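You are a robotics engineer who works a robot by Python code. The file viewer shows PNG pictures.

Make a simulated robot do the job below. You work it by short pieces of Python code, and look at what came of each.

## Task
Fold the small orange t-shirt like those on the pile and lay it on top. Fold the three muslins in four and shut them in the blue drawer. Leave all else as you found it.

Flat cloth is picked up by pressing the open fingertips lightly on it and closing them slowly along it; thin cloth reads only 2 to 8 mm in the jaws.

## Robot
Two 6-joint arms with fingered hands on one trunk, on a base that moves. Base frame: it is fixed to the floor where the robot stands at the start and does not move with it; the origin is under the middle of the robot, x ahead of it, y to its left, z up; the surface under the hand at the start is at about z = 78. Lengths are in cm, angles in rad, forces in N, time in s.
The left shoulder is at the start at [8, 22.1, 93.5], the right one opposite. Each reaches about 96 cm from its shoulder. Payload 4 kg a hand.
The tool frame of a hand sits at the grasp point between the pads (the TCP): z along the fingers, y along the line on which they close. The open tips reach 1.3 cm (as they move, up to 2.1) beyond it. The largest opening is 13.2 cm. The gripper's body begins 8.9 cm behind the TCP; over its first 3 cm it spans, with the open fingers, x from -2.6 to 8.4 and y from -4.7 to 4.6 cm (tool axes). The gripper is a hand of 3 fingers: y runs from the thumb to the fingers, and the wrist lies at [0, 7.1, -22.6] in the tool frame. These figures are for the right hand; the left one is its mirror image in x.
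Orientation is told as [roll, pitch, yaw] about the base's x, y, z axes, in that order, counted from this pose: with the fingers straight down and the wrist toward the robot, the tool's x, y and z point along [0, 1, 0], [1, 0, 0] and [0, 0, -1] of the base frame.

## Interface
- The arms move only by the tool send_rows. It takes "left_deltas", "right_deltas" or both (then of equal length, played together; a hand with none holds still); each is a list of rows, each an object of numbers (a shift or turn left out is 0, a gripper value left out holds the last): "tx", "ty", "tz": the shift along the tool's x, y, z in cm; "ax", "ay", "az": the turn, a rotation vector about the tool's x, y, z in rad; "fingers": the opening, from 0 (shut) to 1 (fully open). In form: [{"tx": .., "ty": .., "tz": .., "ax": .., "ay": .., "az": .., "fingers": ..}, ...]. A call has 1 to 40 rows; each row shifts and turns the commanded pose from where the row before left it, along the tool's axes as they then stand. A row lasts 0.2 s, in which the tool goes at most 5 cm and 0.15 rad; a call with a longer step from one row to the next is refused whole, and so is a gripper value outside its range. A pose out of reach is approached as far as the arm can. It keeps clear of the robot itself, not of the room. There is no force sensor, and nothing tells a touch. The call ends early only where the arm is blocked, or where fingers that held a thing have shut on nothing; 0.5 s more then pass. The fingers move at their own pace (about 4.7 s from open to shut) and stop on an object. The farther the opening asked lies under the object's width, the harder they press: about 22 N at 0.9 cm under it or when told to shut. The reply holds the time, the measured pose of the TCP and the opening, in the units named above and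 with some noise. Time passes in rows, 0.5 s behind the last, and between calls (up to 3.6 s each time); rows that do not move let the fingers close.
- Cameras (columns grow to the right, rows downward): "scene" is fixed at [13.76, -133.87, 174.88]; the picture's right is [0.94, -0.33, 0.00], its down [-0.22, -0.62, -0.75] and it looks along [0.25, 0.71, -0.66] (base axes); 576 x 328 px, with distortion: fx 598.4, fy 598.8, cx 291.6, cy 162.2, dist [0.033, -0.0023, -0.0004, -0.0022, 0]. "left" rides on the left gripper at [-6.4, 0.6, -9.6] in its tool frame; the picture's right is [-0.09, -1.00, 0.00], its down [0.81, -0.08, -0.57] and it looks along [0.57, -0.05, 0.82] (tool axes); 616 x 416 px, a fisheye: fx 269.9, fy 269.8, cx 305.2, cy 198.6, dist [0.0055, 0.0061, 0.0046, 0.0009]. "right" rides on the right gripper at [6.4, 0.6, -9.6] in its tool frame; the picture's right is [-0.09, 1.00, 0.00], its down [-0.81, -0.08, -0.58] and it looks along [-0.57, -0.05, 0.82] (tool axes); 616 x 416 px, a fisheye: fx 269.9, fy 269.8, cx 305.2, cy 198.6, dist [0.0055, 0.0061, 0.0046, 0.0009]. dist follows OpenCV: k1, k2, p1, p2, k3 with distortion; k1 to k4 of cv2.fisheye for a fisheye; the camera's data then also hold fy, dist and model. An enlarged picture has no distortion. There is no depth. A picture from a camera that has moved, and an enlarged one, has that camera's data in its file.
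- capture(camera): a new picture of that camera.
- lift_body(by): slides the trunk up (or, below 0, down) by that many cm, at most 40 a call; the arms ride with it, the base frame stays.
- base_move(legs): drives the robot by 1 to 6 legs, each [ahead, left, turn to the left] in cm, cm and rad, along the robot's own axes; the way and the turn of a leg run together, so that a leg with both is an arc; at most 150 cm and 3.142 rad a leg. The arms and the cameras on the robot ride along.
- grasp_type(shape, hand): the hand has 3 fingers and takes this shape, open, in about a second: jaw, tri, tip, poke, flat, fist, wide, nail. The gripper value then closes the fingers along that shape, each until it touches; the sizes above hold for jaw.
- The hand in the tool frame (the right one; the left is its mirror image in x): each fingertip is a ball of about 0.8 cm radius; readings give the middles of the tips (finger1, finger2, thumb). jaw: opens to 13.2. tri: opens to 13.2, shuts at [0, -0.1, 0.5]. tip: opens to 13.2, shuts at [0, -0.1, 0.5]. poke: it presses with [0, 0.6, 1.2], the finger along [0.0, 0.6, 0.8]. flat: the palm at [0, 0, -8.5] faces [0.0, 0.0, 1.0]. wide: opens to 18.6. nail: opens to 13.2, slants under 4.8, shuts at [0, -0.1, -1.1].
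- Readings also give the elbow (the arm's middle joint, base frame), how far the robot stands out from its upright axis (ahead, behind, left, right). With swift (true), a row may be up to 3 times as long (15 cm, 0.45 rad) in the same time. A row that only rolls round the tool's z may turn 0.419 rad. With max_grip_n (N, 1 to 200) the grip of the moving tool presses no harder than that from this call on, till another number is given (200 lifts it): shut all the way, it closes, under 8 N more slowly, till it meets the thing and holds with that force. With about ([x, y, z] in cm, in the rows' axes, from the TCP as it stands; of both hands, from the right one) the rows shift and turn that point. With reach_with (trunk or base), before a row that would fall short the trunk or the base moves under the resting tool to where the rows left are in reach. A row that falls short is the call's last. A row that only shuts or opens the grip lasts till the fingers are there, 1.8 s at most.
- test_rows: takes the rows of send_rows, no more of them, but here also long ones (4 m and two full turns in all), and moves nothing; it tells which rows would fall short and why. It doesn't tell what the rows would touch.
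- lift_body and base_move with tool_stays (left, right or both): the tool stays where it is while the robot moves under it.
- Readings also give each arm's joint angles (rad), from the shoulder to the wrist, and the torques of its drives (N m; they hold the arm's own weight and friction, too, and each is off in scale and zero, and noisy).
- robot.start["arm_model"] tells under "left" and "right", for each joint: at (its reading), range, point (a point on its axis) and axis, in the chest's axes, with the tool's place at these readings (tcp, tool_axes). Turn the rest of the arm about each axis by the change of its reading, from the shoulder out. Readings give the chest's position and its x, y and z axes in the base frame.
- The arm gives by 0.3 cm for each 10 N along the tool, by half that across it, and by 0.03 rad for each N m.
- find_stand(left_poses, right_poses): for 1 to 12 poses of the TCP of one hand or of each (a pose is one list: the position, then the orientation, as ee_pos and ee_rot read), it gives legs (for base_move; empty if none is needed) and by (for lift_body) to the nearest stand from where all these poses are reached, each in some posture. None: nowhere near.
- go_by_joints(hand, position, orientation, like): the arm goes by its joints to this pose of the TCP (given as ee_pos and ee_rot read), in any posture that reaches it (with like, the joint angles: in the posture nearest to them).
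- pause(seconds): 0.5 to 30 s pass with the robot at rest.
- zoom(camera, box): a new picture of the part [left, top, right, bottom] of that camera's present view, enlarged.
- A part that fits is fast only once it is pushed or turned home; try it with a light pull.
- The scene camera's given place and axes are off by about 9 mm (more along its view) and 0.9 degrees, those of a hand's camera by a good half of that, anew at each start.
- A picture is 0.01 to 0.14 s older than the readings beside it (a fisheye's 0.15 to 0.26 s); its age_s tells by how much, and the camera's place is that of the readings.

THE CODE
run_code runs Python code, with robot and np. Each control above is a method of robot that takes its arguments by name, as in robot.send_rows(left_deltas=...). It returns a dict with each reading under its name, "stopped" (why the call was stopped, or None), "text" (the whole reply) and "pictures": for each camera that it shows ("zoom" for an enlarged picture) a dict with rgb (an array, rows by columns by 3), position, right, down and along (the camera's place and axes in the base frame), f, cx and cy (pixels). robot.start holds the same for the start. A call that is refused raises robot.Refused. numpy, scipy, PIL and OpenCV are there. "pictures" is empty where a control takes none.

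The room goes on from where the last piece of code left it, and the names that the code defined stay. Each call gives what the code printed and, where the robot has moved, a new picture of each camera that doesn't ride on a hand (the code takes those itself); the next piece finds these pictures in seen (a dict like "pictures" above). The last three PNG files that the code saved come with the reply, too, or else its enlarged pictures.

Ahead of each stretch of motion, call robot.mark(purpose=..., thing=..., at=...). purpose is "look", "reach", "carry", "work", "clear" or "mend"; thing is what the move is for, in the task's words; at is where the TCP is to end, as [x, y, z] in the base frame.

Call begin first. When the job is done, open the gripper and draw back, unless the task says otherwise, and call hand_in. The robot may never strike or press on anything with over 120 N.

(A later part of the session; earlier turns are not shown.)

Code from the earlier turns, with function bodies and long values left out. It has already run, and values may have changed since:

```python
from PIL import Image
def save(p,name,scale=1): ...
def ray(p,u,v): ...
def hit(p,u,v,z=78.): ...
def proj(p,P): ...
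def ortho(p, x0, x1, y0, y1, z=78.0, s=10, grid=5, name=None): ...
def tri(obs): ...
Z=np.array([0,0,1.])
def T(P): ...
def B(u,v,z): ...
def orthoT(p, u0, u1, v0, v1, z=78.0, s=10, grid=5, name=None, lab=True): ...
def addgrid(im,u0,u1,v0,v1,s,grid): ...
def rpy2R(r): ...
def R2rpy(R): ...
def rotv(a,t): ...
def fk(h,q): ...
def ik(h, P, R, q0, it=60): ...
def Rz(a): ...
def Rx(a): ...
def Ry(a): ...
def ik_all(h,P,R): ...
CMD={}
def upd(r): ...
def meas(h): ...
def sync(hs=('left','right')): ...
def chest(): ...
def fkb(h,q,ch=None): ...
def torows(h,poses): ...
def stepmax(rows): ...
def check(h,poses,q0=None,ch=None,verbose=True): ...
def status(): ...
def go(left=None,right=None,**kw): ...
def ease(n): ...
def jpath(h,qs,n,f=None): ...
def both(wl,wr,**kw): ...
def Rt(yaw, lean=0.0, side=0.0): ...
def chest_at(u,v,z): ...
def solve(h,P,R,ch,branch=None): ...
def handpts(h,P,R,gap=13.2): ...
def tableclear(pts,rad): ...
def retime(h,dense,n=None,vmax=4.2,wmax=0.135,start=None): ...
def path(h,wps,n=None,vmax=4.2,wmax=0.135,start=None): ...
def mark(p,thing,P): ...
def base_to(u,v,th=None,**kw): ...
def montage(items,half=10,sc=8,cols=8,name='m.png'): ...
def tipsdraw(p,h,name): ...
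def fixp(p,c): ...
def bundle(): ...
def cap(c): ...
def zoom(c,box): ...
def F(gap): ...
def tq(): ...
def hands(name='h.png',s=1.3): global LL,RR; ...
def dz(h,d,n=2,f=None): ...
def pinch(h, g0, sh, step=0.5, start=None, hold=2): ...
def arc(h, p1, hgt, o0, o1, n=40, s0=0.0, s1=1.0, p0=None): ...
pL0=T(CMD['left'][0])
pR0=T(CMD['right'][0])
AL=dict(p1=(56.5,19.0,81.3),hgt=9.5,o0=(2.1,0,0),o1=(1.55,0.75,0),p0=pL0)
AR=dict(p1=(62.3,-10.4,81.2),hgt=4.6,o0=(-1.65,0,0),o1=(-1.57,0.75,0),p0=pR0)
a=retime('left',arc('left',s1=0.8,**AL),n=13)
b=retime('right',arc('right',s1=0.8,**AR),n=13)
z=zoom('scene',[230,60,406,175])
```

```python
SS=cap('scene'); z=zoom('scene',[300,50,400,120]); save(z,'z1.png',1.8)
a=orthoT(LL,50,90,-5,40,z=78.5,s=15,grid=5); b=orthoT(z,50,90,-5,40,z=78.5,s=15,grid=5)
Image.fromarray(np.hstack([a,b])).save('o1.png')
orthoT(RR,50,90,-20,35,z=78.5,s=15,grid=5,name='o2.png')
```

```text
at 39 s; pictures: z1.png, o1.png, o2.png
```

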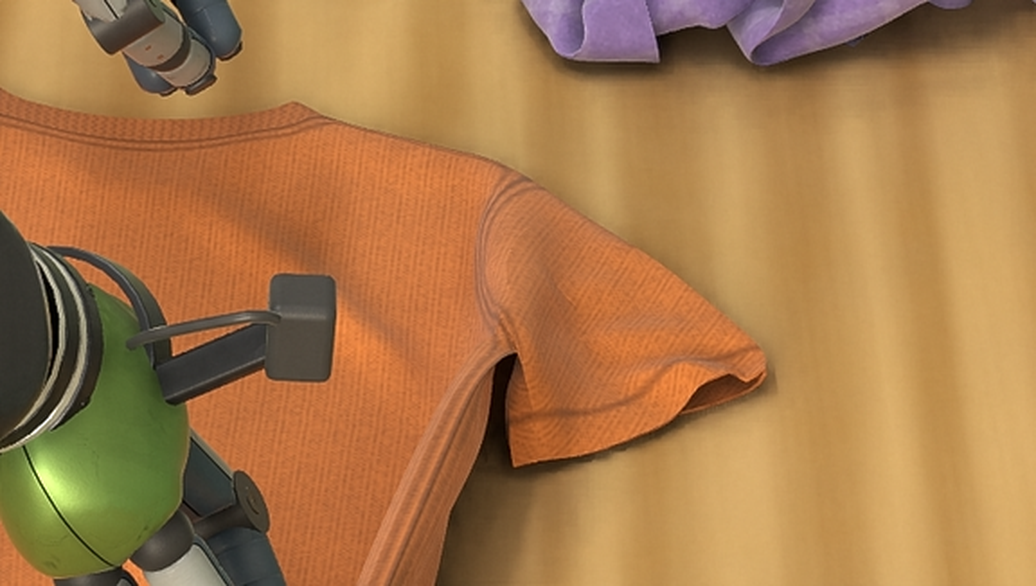

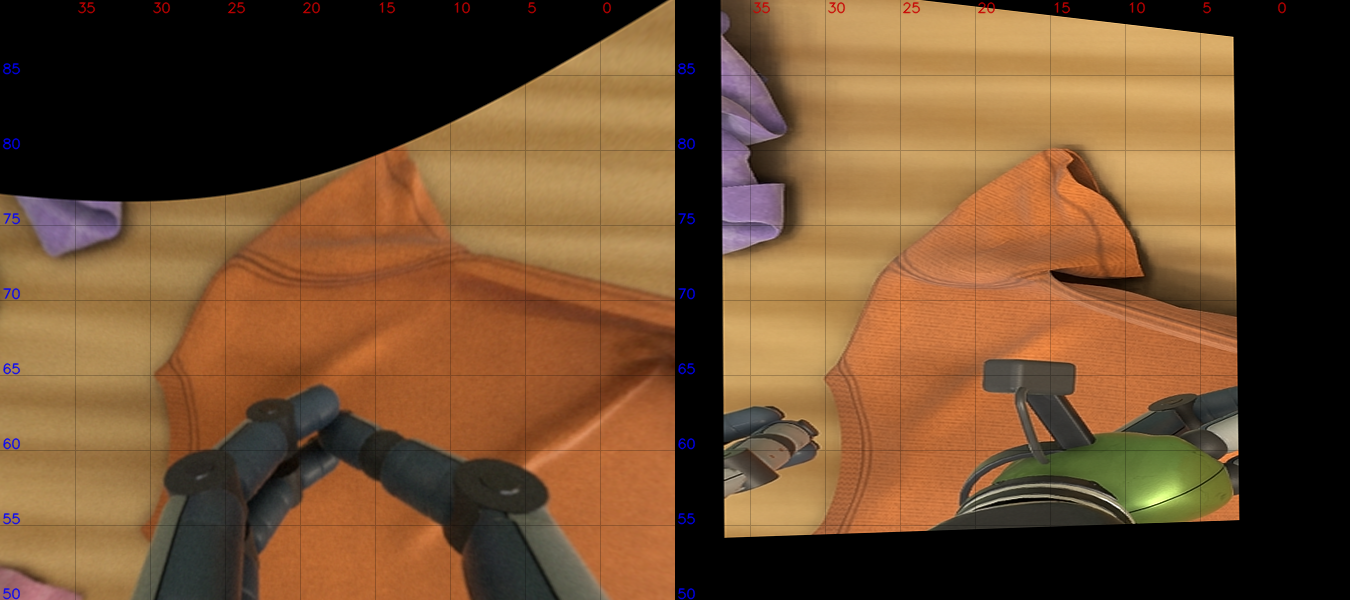

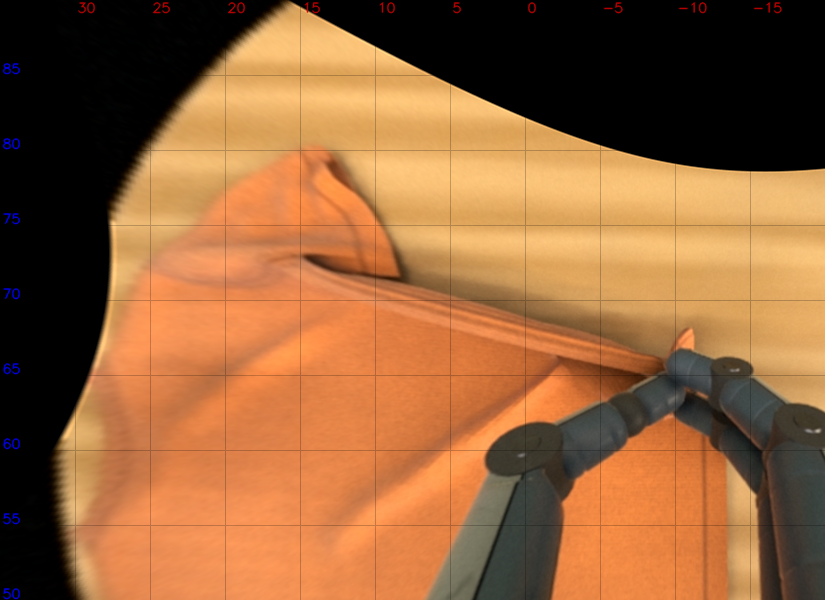

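```python
GL=(75.7,15.4,2.0)
wl=[(B(70,16.5,86.5),Rt(1.85,0.25),F(4.8)),(B(GL[0],GL[1],82.5),Rt(GL[2]),F(4.8)),(B(GL[0],GL[1],80.2),Rt(GL[2]),F(4.8))]
a=path('left',wl,n=11); a+=[(B(GL[0],GL[1],79.7),Rt(GL[2]),None),(B(GL[0],GL[1],79.3),Rt(GL[2]),None),(B(GL[0],GL[1],79.3),Rt(GL[2]),None)]
b=path('right',[(CMD['right'][0]+B(0.6,1.3,-0.3),CMD['right'][1])],n=6)
check('left',a)
mark('mend','orange t-shirt',B(GL[0],GL[1],79.3))
r=go(left=a,right=b); status()
hands('h0.png')
r=go(left=pinch('left',4.8,+0.8)); status(); tq()
hands()
z=zoom('scene',[300,50,400,120]); save(z,'z1.png',1.8)
```

```text
left maxerr 0.01 margins [1.76 0.97 0.4  2.19 0.54 0.87] dq 0.14 elbow zmin 95.8 qend [-0.11  0.45  0.    1.25  0.6  -1.34  2.08]
left T [75.71 15.33 79.6 ] err [ 0.01 -0.07  0.3 ] rot err 0.007 gap 4.74 q [-0.11  0.44  0.    1.28  0.6  -1.35  2.08]
right T [64.93 -8.73 83.66] err [-0.1  -0.04  0.  ] rot err 0.000 gap 0.63 q [-0.02 -0.1   0.    1.99  0.71 -1.36  1.44]
t 42.6 chest [ 11.24   5.85 133.48] stopped None
left T [74.87 17.09 79.38] err [-0.03 -0.06  0.08] rot err 0.007 gap 0.87 q [-0.08  0.41  0.    1.32  0.61 -1.38  2.06]
right T [64.96 -8.73 83.65] err [-0.07 -0.04 -0.01] rot err 0.000 gap 0.63 q [-0.02 -0.1   0.    1.99  0.71 -1.36  1.44]
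t 45.6 chest [ 11.33   5.85 133.47] stopped None
tqL [-0.43, 13.12, -0.37, 6.31, 0.02, -0.06, 0.01] tqR [-0.1, 7.81, -0.06, 7.09, 0.37, 0.52, -0.24]
tipsL [[-1.15, 0.77, 0.27], [1.16, 0.71, 0.23], [0.0, -0.68, 0.14]] tipsR [[1.23, 0.24, 0.16], [-1.2, 0.71, 0.33], [-0.05, -0.3, -0.15]]
at 46 s; pictures: scene, h0.png, h.png, z1.png
```

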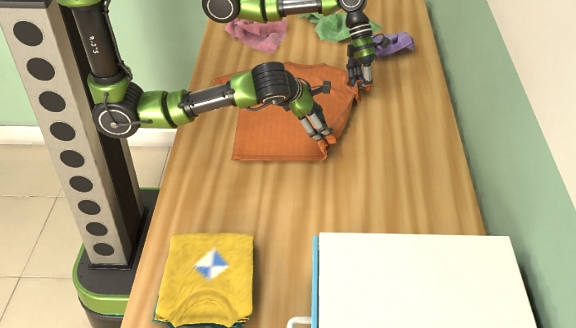

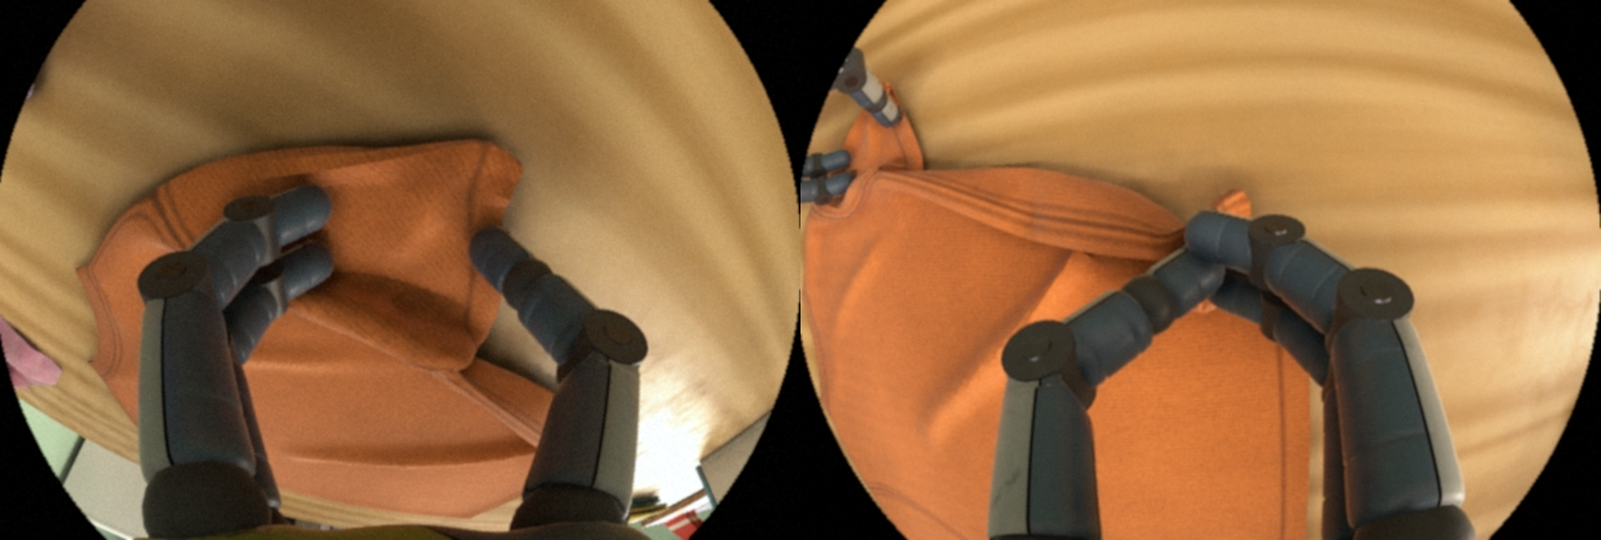

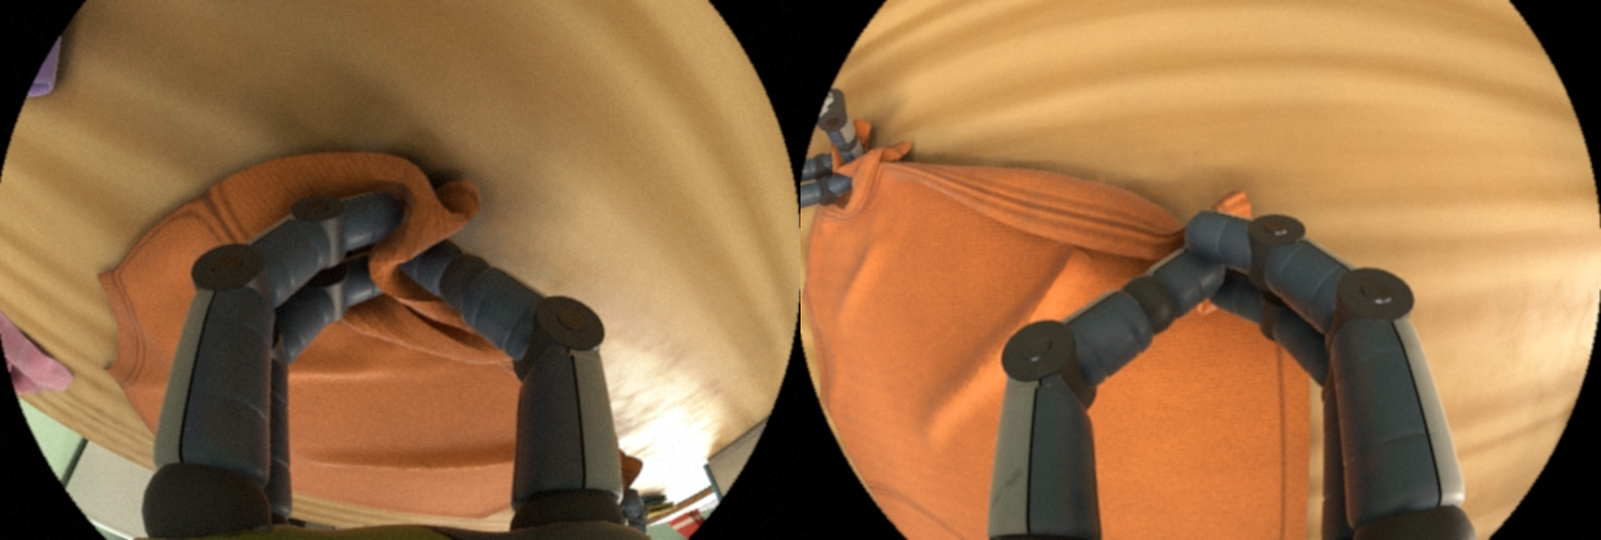

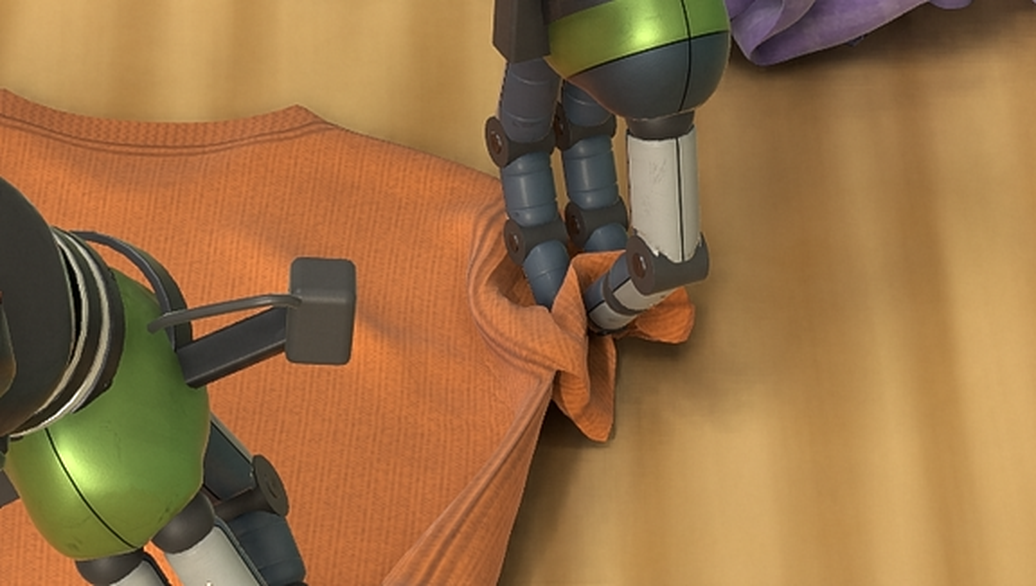

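```python
pL0=T(CMD['left'][0])
AL=dict(p1=(59.3,18.8,81.6),hgt=6.8,o0=(2.0,0,0),o1=(1.4,0.75,0),p0=pL0)
a=retime('left',arc('left',s1=0.9,**AL),n=14)
b=path('right',[(B(63.2,-8.7,82.8),Rt(-1.57,0.7))],n=14)
check('left',a); check('right',b); print([round(np.linalg.norm(x[0]-y[0]),1) for x,y in zip(a,b)])
mark('work','orange t-shirt',B(*AL['p1']))
r=go(left=a,right=b); status()
hands()
z=zoom('scene',[215,45,391,175]); save(z,'z1.png',2)
```

```text
left maxerr 0.01 margins [1.79 0.88 0.45 2.18 0.5  0.95] dq 0.11 elbow zmin 95.8 qend [-0.08 -0.27  0.    2.11  0.68 -1.28  1.28]
right maxerr 0.00 margins [1.85 0.93 0.55 2.11 0.66 1.57] dq 0.02 elbow zmin 95.8 qend [-0.02 -0.22  0.    2.02  0.75 -1.2   1.26]
[np.float64(27.9), np.float64(27.7), np.float64(27.4), np.float64(27.2), np.float64(27.1), np.float64(27.1), np.float64(27.1), np.float64(27.2), np.float64(27.2), np.float64(27.3), np.float64(27.4), np.float64(27.5), np.float64(27.5), np.float64(27.6)]
left T [60.24 18.66 83.59] err [ 0.03 -0.04  0.02] rot err 0.002 gap 0.83 q [-0.08 -0.27  0.    2.11  0.68 -1.28  1.28]
right T [63.17 -8.67 82.84] err [-0.03  0.03  0.04] rot err 0.004 gap 0.61 q [-0.02 -0.22  0.    2.02  0.75 -1.21  1.26]
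t 49.0 chest [ 11.2    5.87 133.47] stopped None
at 50 s; pictures: scene, h.png, z1.png
```

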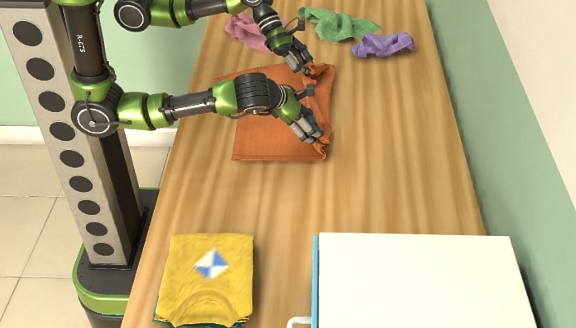

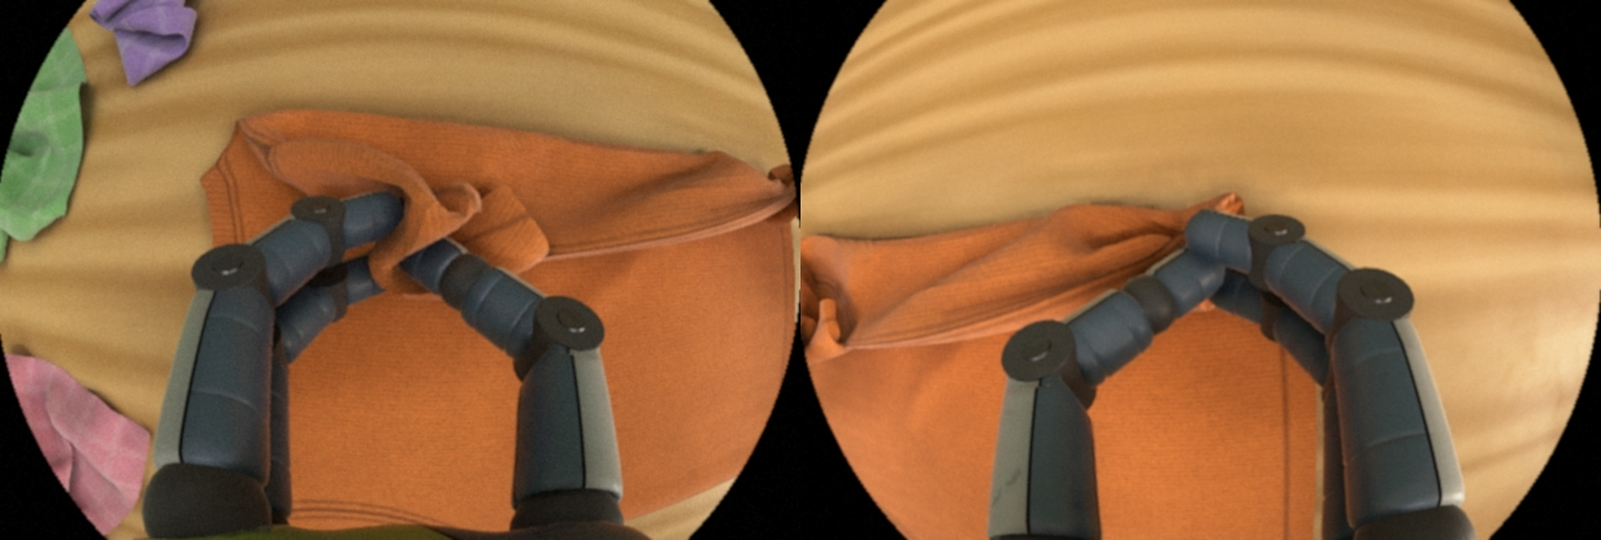

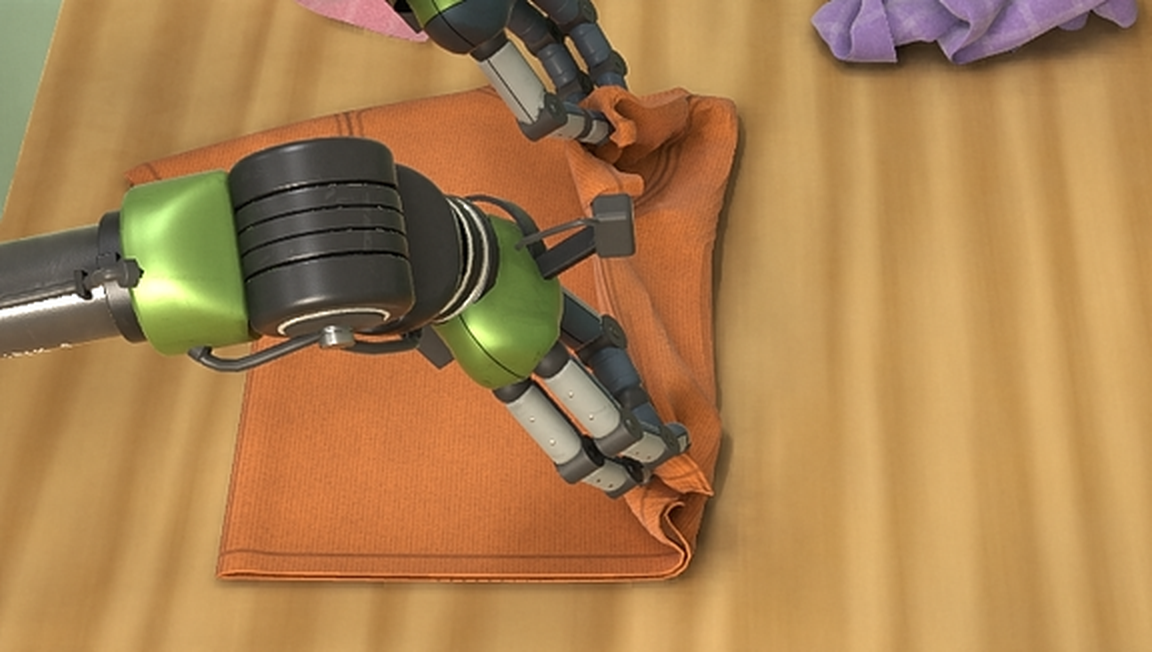

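```python
a=orthoT(LL,35,80,-20,40,z=78.8,s=12,grid=5); b=orthoT(z,35,80,-20,40,z=78.8,s=12,grid=5)
Image.fromarray(np.hstack([a,b])).save('o1.png')
for n,(u,v) in dict(hemnear=(218,577),foldhem=(692,560),foldmid=(720,420),foldmid2=(714,260),foldtop=(738,110),neck=(683,88)).items():
    print(n,T(hit(z,u/2,v/2,78.3 if n in('hemnear','neck') else 79)))
```

```text
hemnear [ 42.09 -13.32  78.3 ]
foldhem [ 65.08 -12.54  79.  ]
foldmid [66.64 -1.78 79.  ]
foldmid2 [66.58 12.02 79.  ]
foldtop [68.24 26.74 79.  ]
neck [65.1  30.13 78.3 ]
at 50 s; pictures: o1.png
```

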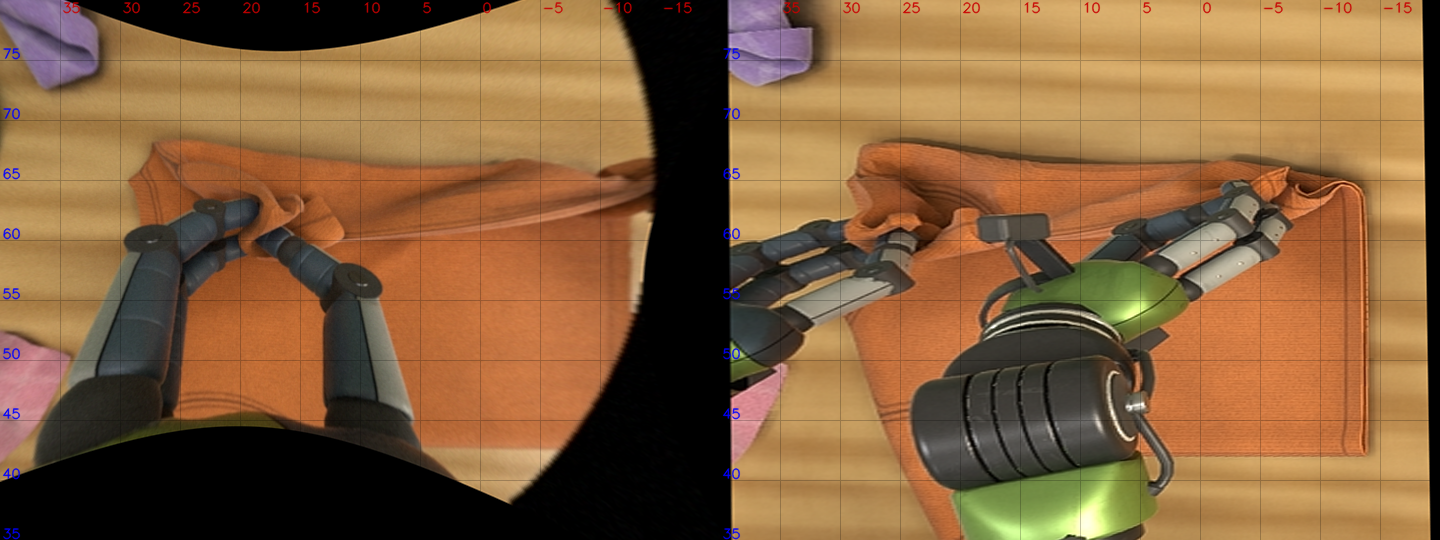

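```python
def unpinch(h,g1,sh,start=None,g0=0.6,n=None):
    P,R=start or CMD[h]; y=R[:,1].copy(); n=n or int(np.ceil((g1-g0)/0.56))
    return [(P-y*sh*(g1-g0)/2*(i+1)/n,R,F(g1)) for i in range(n)]
a=path('left',[(B(59.8,18.7,81.4),Rt(1.35,0.9))],n=5); b=path('right',[(B(62.5,-8.7,81.1),Rt(-1.57,0.95))],n=5)
a+=unpinch('left',4.5,+0.7,start=a[-1][:2],n=7); b+=unpinch('right',4.5,-1,start=b[-1][:2],n=7)
check('left',a); check('right',b)
mark('work','orange t-shirt',a[-1][0])
r=go(left=a,right=b); status()
hands('h0.png')
z=zoom('scene',[260,45,370,175]); save(z,'z0.png',2)
```

```text
left maxerr 0.02 margins [1.72 0.77 0.47 2.13 0.75 1.75] dq 0.09 elbow zmin 96.4 qend [-0.15 -0.38  0.    2.03  0.7  -0.99  0.99]
right maxerr 0.00 margins [1.81 0.81 0.56 1.89 0.84 1.77] dq 0.11 elbow zmin 96.1 qend [ 0.06 -0.34  0.    1.94  0.97 -0.97  0.83]
left T [59.61 17.42 81.21] err [-0.    0.05  0.04] rot err 0.002 gap 4.56 q [-0.15 -0.38  0.    2.04  0.71 -0.99  0.98]
right T [ 62.45 -10.61  81.15] err [-0.05  0.04  0.05] rot err 0.006 gap 4.59 q [ 0.06 -0.35  0.    1.95  0.98 -0.97  0.83]
t 52.6 chest [ 11.14   5.87 133.47] stopped None
at 53 s; pictures: scene, h0.png, z0.png
```

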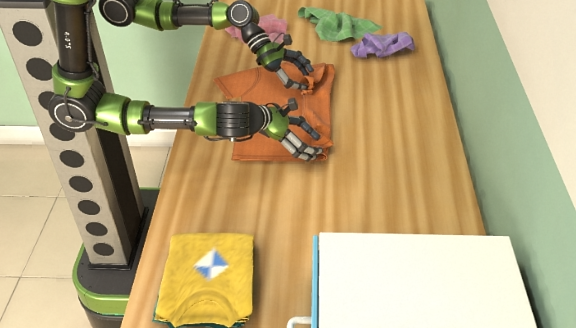

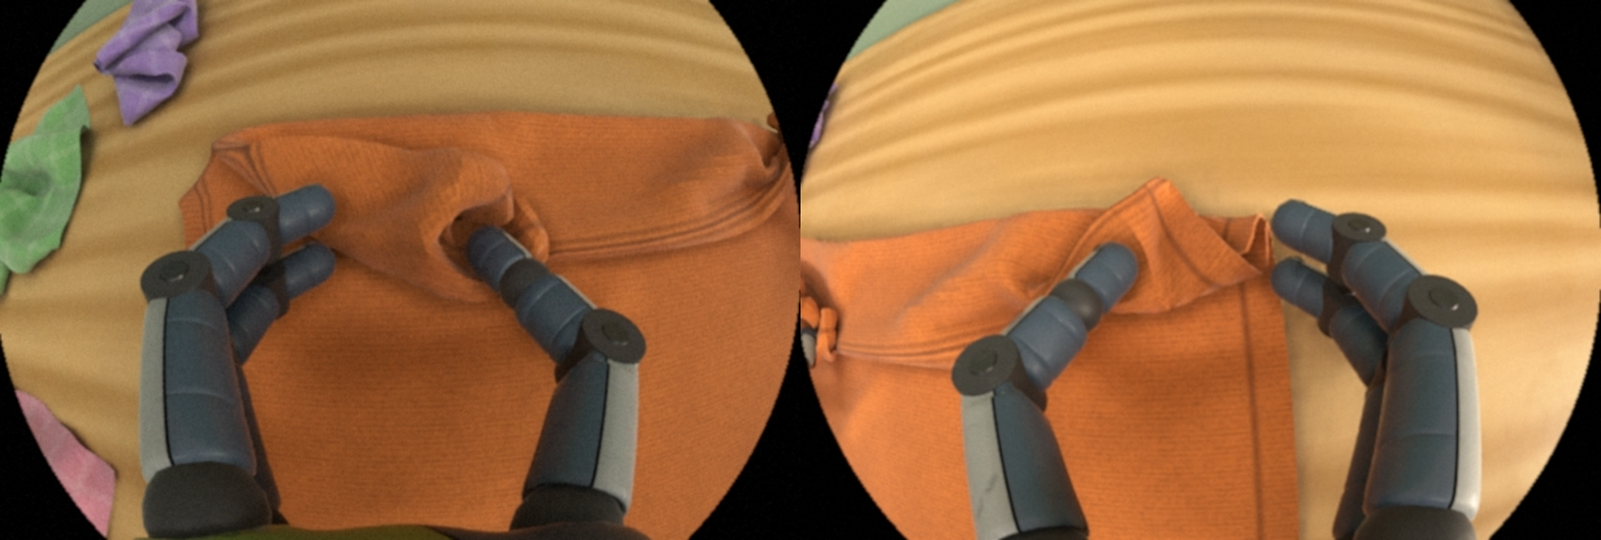

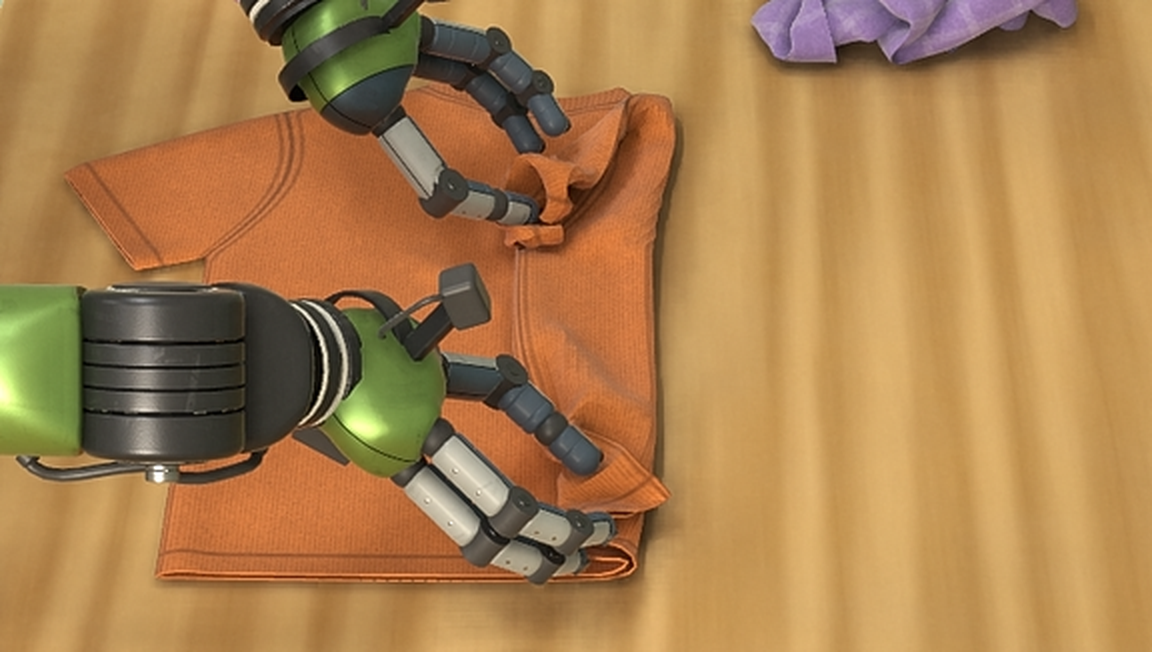

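```python
a=path('left',[(B(58.6,17.0,83.5),Rt(1.35,0.85),F(5)),(B(58,16.5,88),Rt(1.5,0.5),F(5))],n=6); b=path('right',[(B(61.5,-10.6,83),Rt(-1.57,0.85)),(B(62,-10,87),Rt(-1.6,0.5))],n=6)
check('left',a); check('right',b)
mark('clear','orange t-shirt',a[-1][0])
r=go(left=a,right=b); status()
hands('h0.png')
z=zoom('scene',[260,45,370,175]); save(z,'z0.png',2)
a=orthoT(LL,45,75,0,35,z=79.5,s=20,grid=5); b=orthoT(RR,45,75,-20,15,z=79.5,s=20,grid=5)
Image.fromarray(np.hstack([a,b])).save('o1.png')
```

```text
left maxerr 0.02 margins [1.7  0.77 0.33 2.18 0.5  1.4 ] dq 0.15 elbow zmin 95.9 qend [-0.15 -0.19  0.    2.23  0.62 -1.51  1.61]
right maxerr 0.00 margins [1.81 0.81 0.44 1.93 0.49 1.47] dq 0.17 elbow zmin 95.8 qend [ 0.02 -0.11  0.    2.11  0.71 -1.52  1.53]
left T [58.   16.51 88.05] err [0.   0.01 0.05] rot err 0.002 gap 4.95 q [-0.15 -0.2   0.    2.24  0.62 -1.51  1.6 ]
right T [61.92 -9.96 87.06] err [-0.08  0.04  0.06] rot err 0.004 gap 4.59 q [ 0.02 -0.12  0.    2.13  0.71 -1.52  1.54]
t 54.6 chest [ 11.22   5.87 133.47] stopped None
at 55 s; pictures: scene, h0.png, z0.png, o1.png
```

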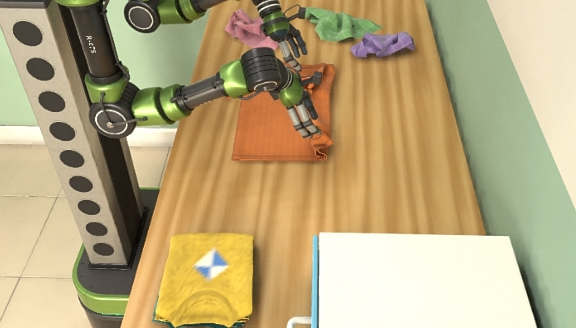

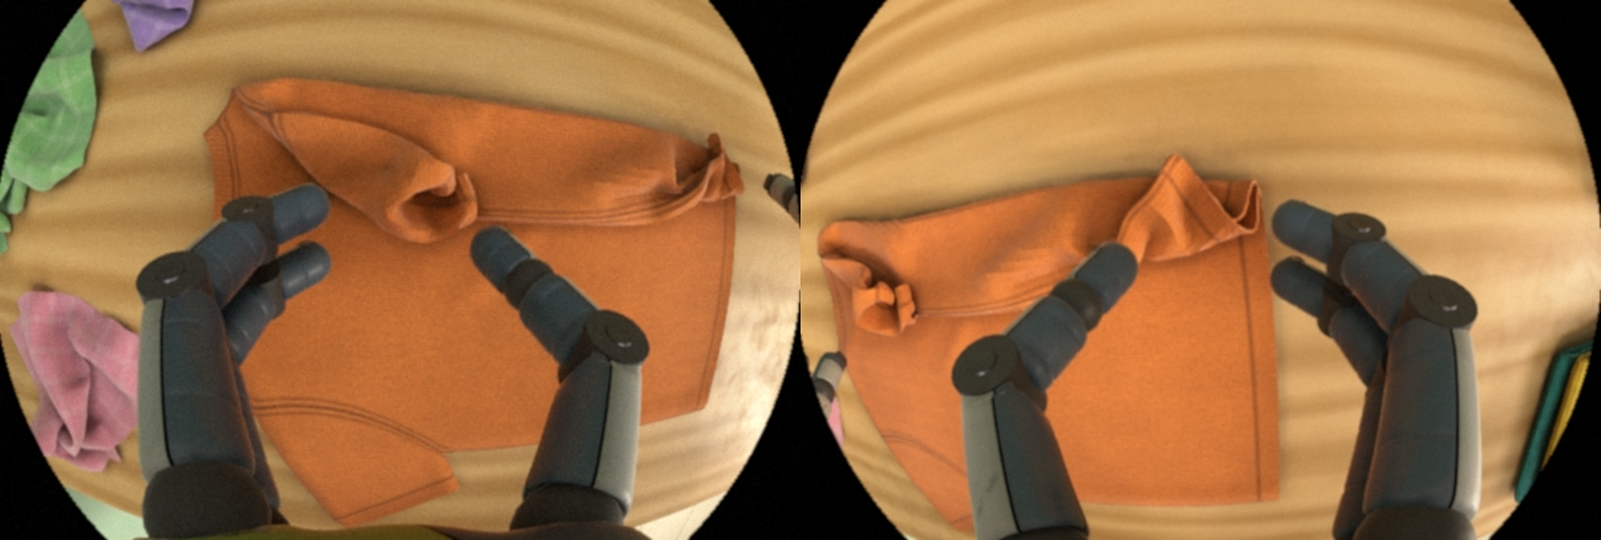

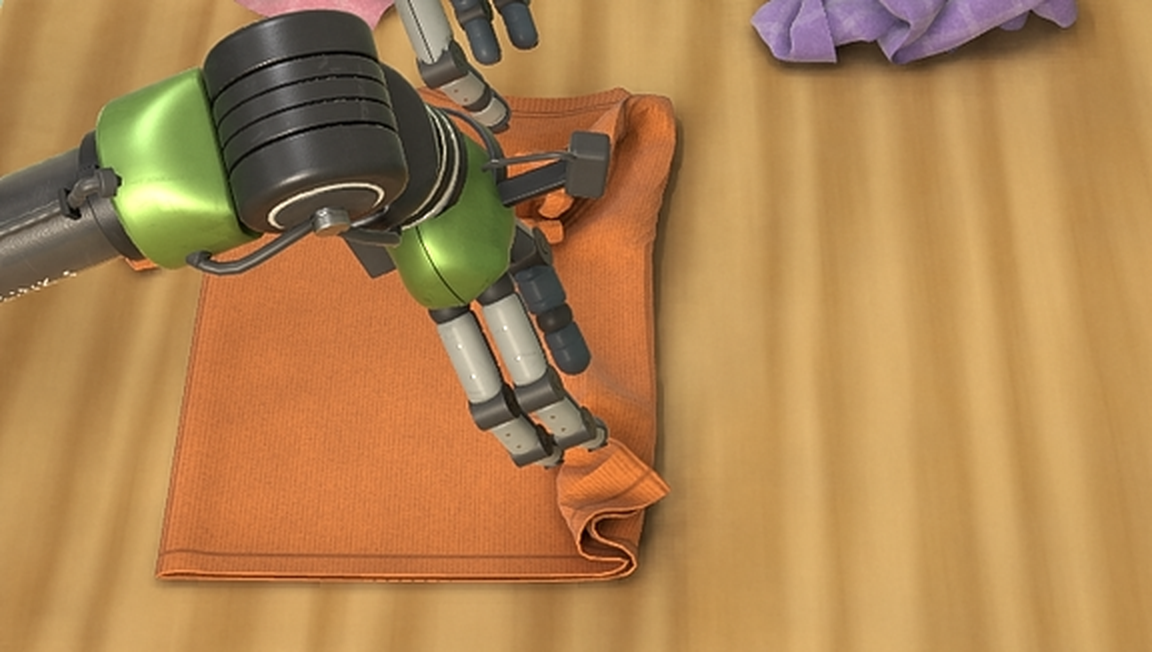

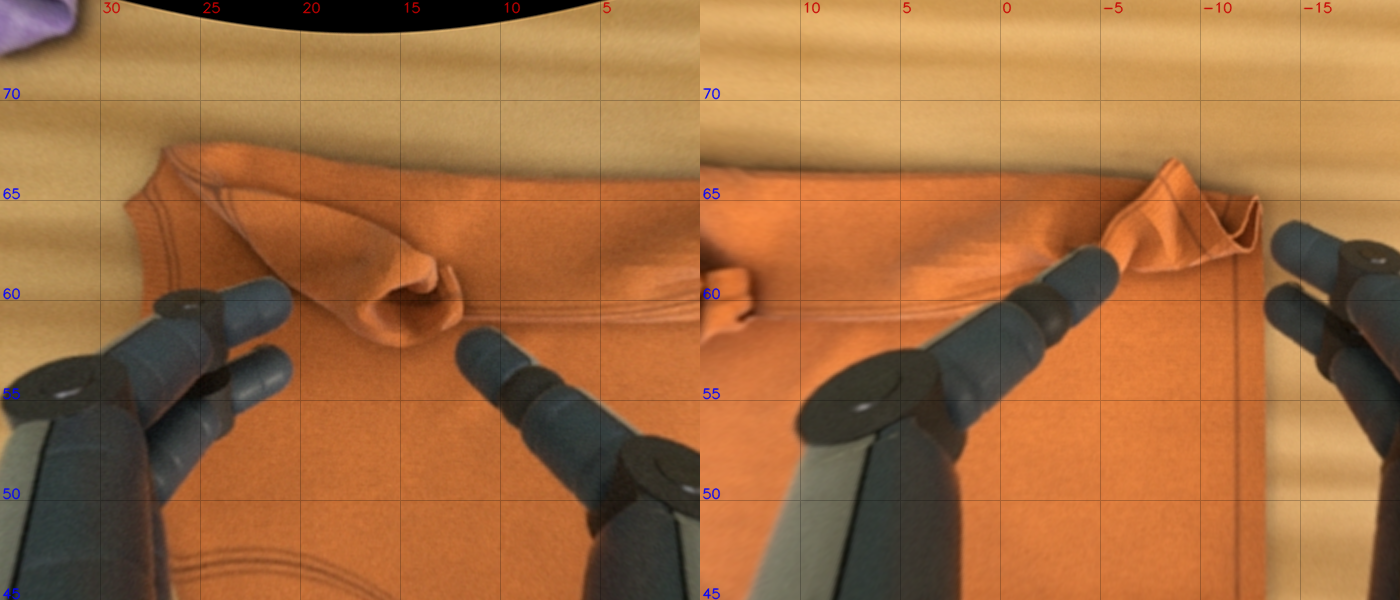

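```python
zl=zoom('left',[250,80,390,210]); zr=zoom('right',[220,90,380,220])
save(zl,'z1.png',1.3); save(zr,'z2.png',1.3)
print('hem tip',[T(x) if i==0 else x for i,x in enumerate(tri([(RR,(1177-801)/1.3,155/1.3),(z,668/2,492/2)]))])
print('cuff top',[T(x) if i==0 else x for i,x in enumerate(tri([(LL,452/1.3,176/1.3),(RR,(884-801)/1.3,287/1.3)]))])
print('cuff lo',[T(x) if i==0 else x for i,x in enumerate(tri([(LL,463/1.3,172/1.3),(RR,(903-801)/1.3,285/1.3),(z,562/2,228/2)]))])
print('hem Z',[T(x) if i==0 else x for i,x in enumerate(tri([(RR,(1246-801)/1.3,235/1.3),(z,579/2,550/2)]))])
print('seam',[T(x) if i==0 else x for i,x in enumerate(tri([(LL,480/1.3,219/1.3),(RR,(918-801)/1.3,315/1.3)]))])
```

```text
hem tip [array([66.88, -8.87, 80.22]), array([0.02, 0.02])]
cuff top [array([61.53, 13.66, 81.24]), array([0.21, 0.21])]
cuff lo [array([61.62, 12.83, 80.26]), array([0.06, 0.22, 0.21])]
hem Z [array([ 62.41, -12.07,  79.21]), array([0.11, 0.11])]
seam [array([59.16, 11.79, 79.89]), array([0.09, 0.09])]
at 55 s; pictures: z1.png, z2.png
```

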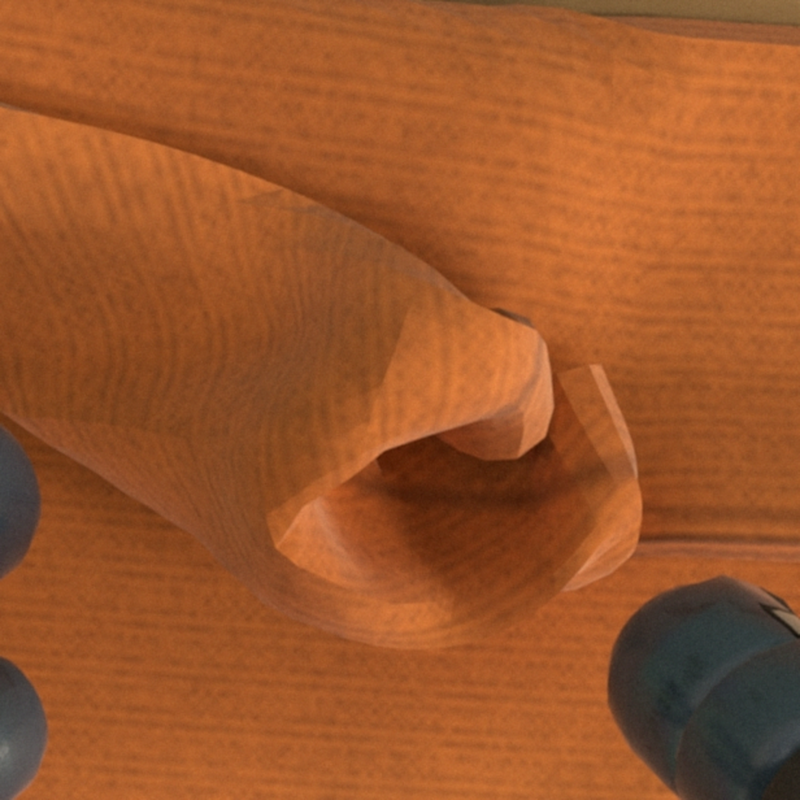

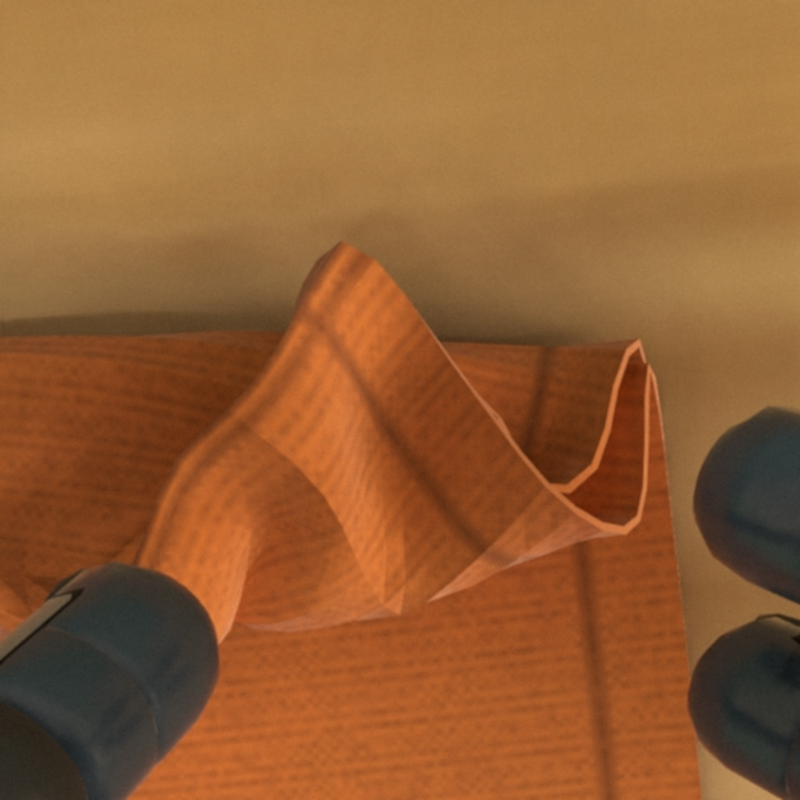

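```python
g=F(1.5)
a=path('left',[(B(65,15,85.5),Rt(1.6,0.1),g),(B(67.3,14.5,82.6),Rt(1.65,0.05),g),(B(67.2,14.5,81.2),Rt(1.65,0.05),g)],n=8)
b=path('right',[(B(67.5,-8.3,85),Rt(-1.65,0.1),g),(B(70,-7.6,82.6),Rt(-1.65,0.05),g),(B(69.9,-7.6,80.95),Rt(-1.65,0.05),g)],n=8)
a+=path('left',[(B(60,16,81.1),Rt(1.65,0.05)),(B(55,17.8,80.7),Rt(1.65,0.05)),(B(50.5,19.3,80.6),Rt(1.65,0.05))],n=11,start=a[-1][:2])
b+=path('right',[(B(64,-9.2,80.85),Rt(-1.65,0.05)),(B(60.5,-10.8,80.65),Rt(-1.65,0.05)),(B(57,-12.5,80.55),Rt(-1.65,0.05))],n=11,start=b[-1][:2])
a+=path('left',[(B(48.5,19.6,83),Rt(1.7,0.15)),(B(46,19.6,87),Rt(1.8,0.3))],n=5,start=a[-1][:2])
b+=path('right',[(B(54.5,-12.8,83),Rt(-1.65,0.15)),(B(51,-12,87),Rt(-1.7,0.3))],n=5,start=b[-1][:2])
check('left',a); check('right',b)
mark('work','orange t-shirt',B(50.5,19.3,80.6))
r=go(left=a,right=b); status()
hands('h0.png')
z=zoom('scene',[260,45,370,175]); save(z,'z0.png',2)
orthoT(z,35,75,-20,35,z=79.2,s=20,grid=5,name='o1.png');
```

```text
left maxerr 0.01 margins [1.72 0.66 0.12 2.17 0.29 1.1 ] dq 0.14 elbow zmin 95.8 qend [-0.07 -0.49  0.    2.45  0.64 -1.45  1.86]
right maxerr 0.02 margins [1.75 0.85 0.23 2.12 0.22 1.18] dq 0.15 elbow zmin 95.8 qend [ 0.11 -0.3   0.    2.33  0.74 -1.68  1.69]
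left T [46.   19.63 86.98] err [-0.    0.03 -0.02] rot err 0.003 gap 1.51 q [-0.07 -0.5   0.    2.45  0.64 -1.45  1.86]
right T [ 50.97 -12.03  86.89] err [-0.03 -0.03 -0.11] rot err 0.004 gap 1.65 q [ 0.11 -0.31  0.    2.33  0.74 -1.68  1.69]
t 60.5 chest [ 11.12   5.87 133.47] stopped None
at 61 s; pictures: scene, h0.png, z0.png, o1.png
```

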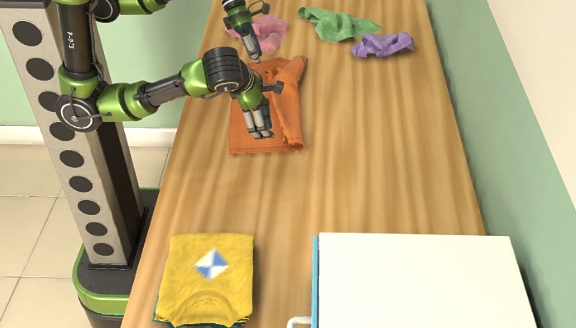

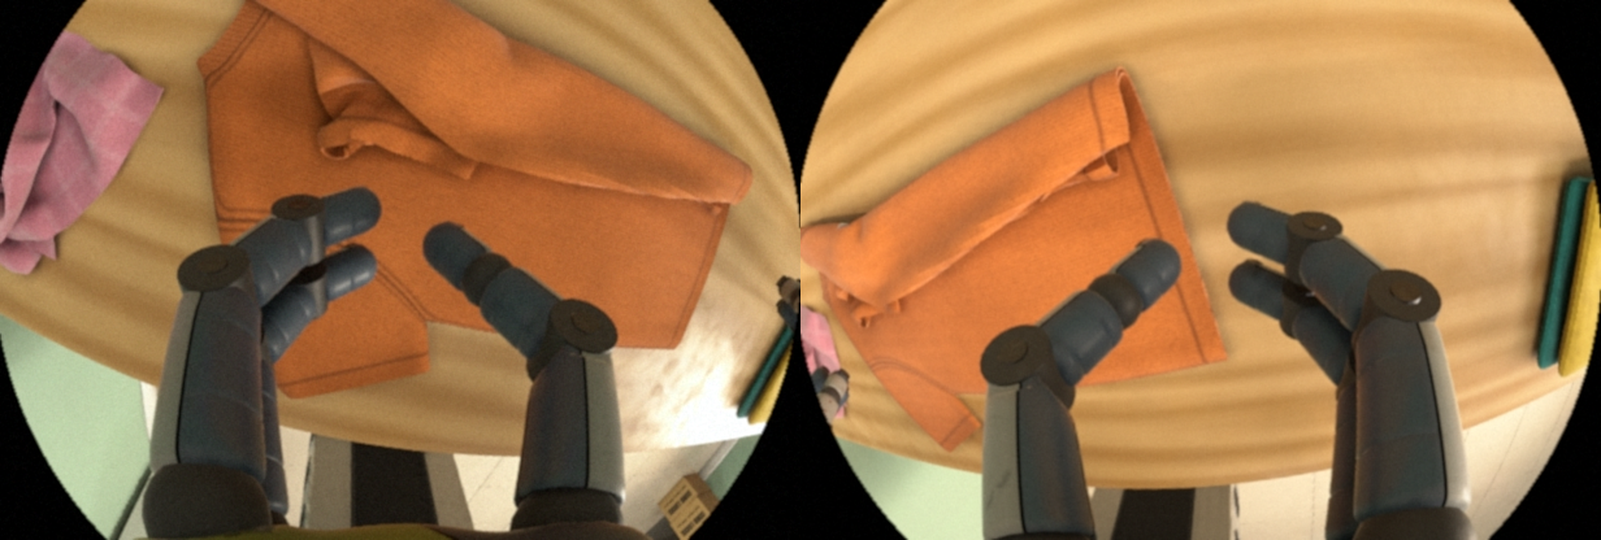

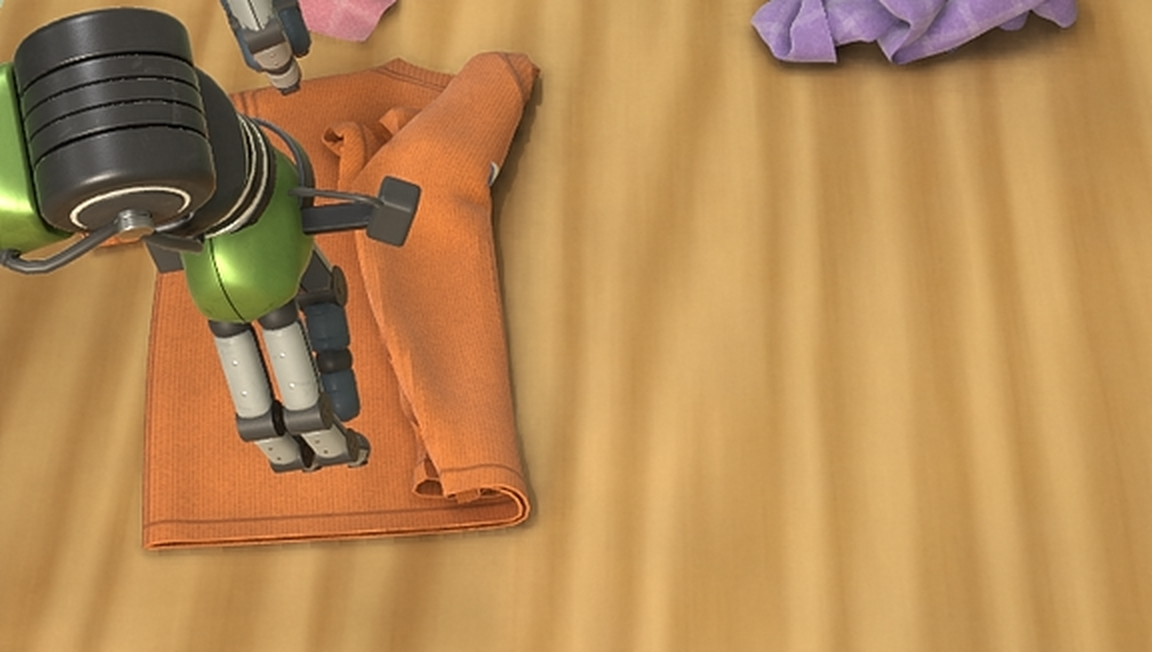

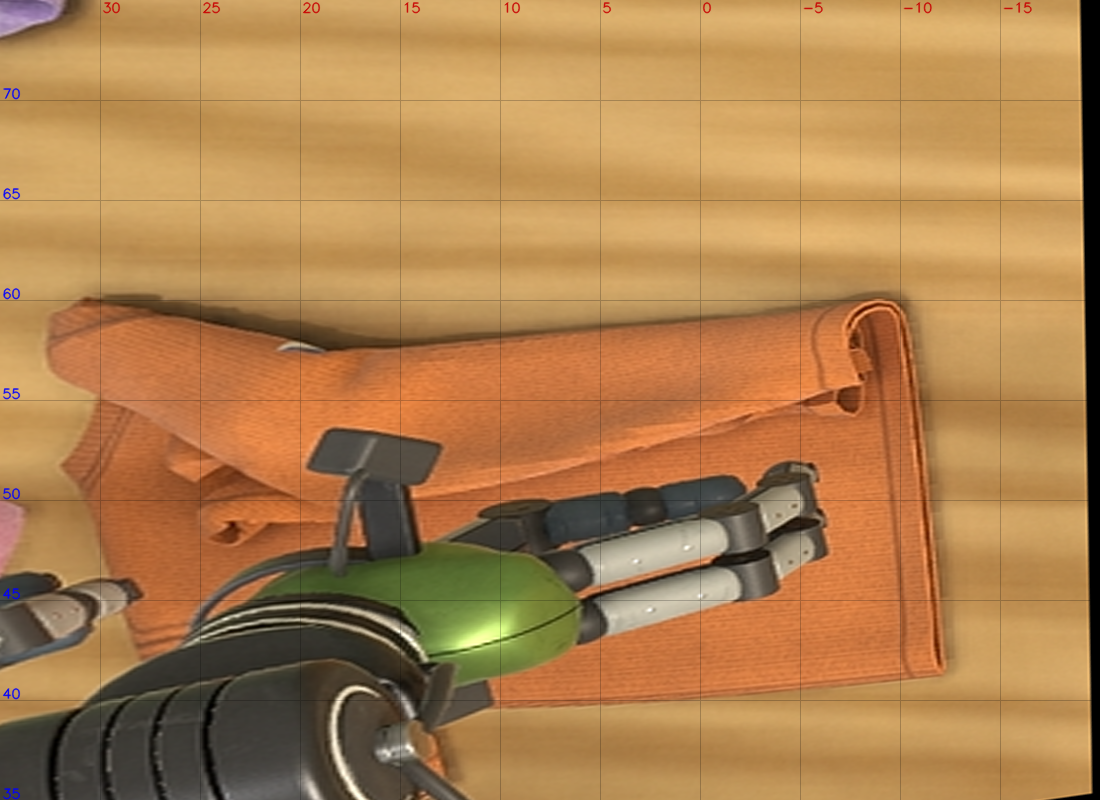

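```python
zl=zoom('left',[215,30,385,170]); zr=zoom('right',[150,40,290,170]); zs=zoom('scene',[250,50,320,100]); zs2=zoom('scene',[255,115,325,165])
save(zl,'z1.png',1.4); save(zr,'z2.png',1.4); save(np.vstack([zs['rgb'],zs2['rgb']]),'z3.png',1.8)
print(zl['rgb'].shape,zs['rgb'].shape)
```

```text
(616, 616, 3) (326, 576, 3)
at 61 s; pictures: z1.png, z2.png, z3.png
```

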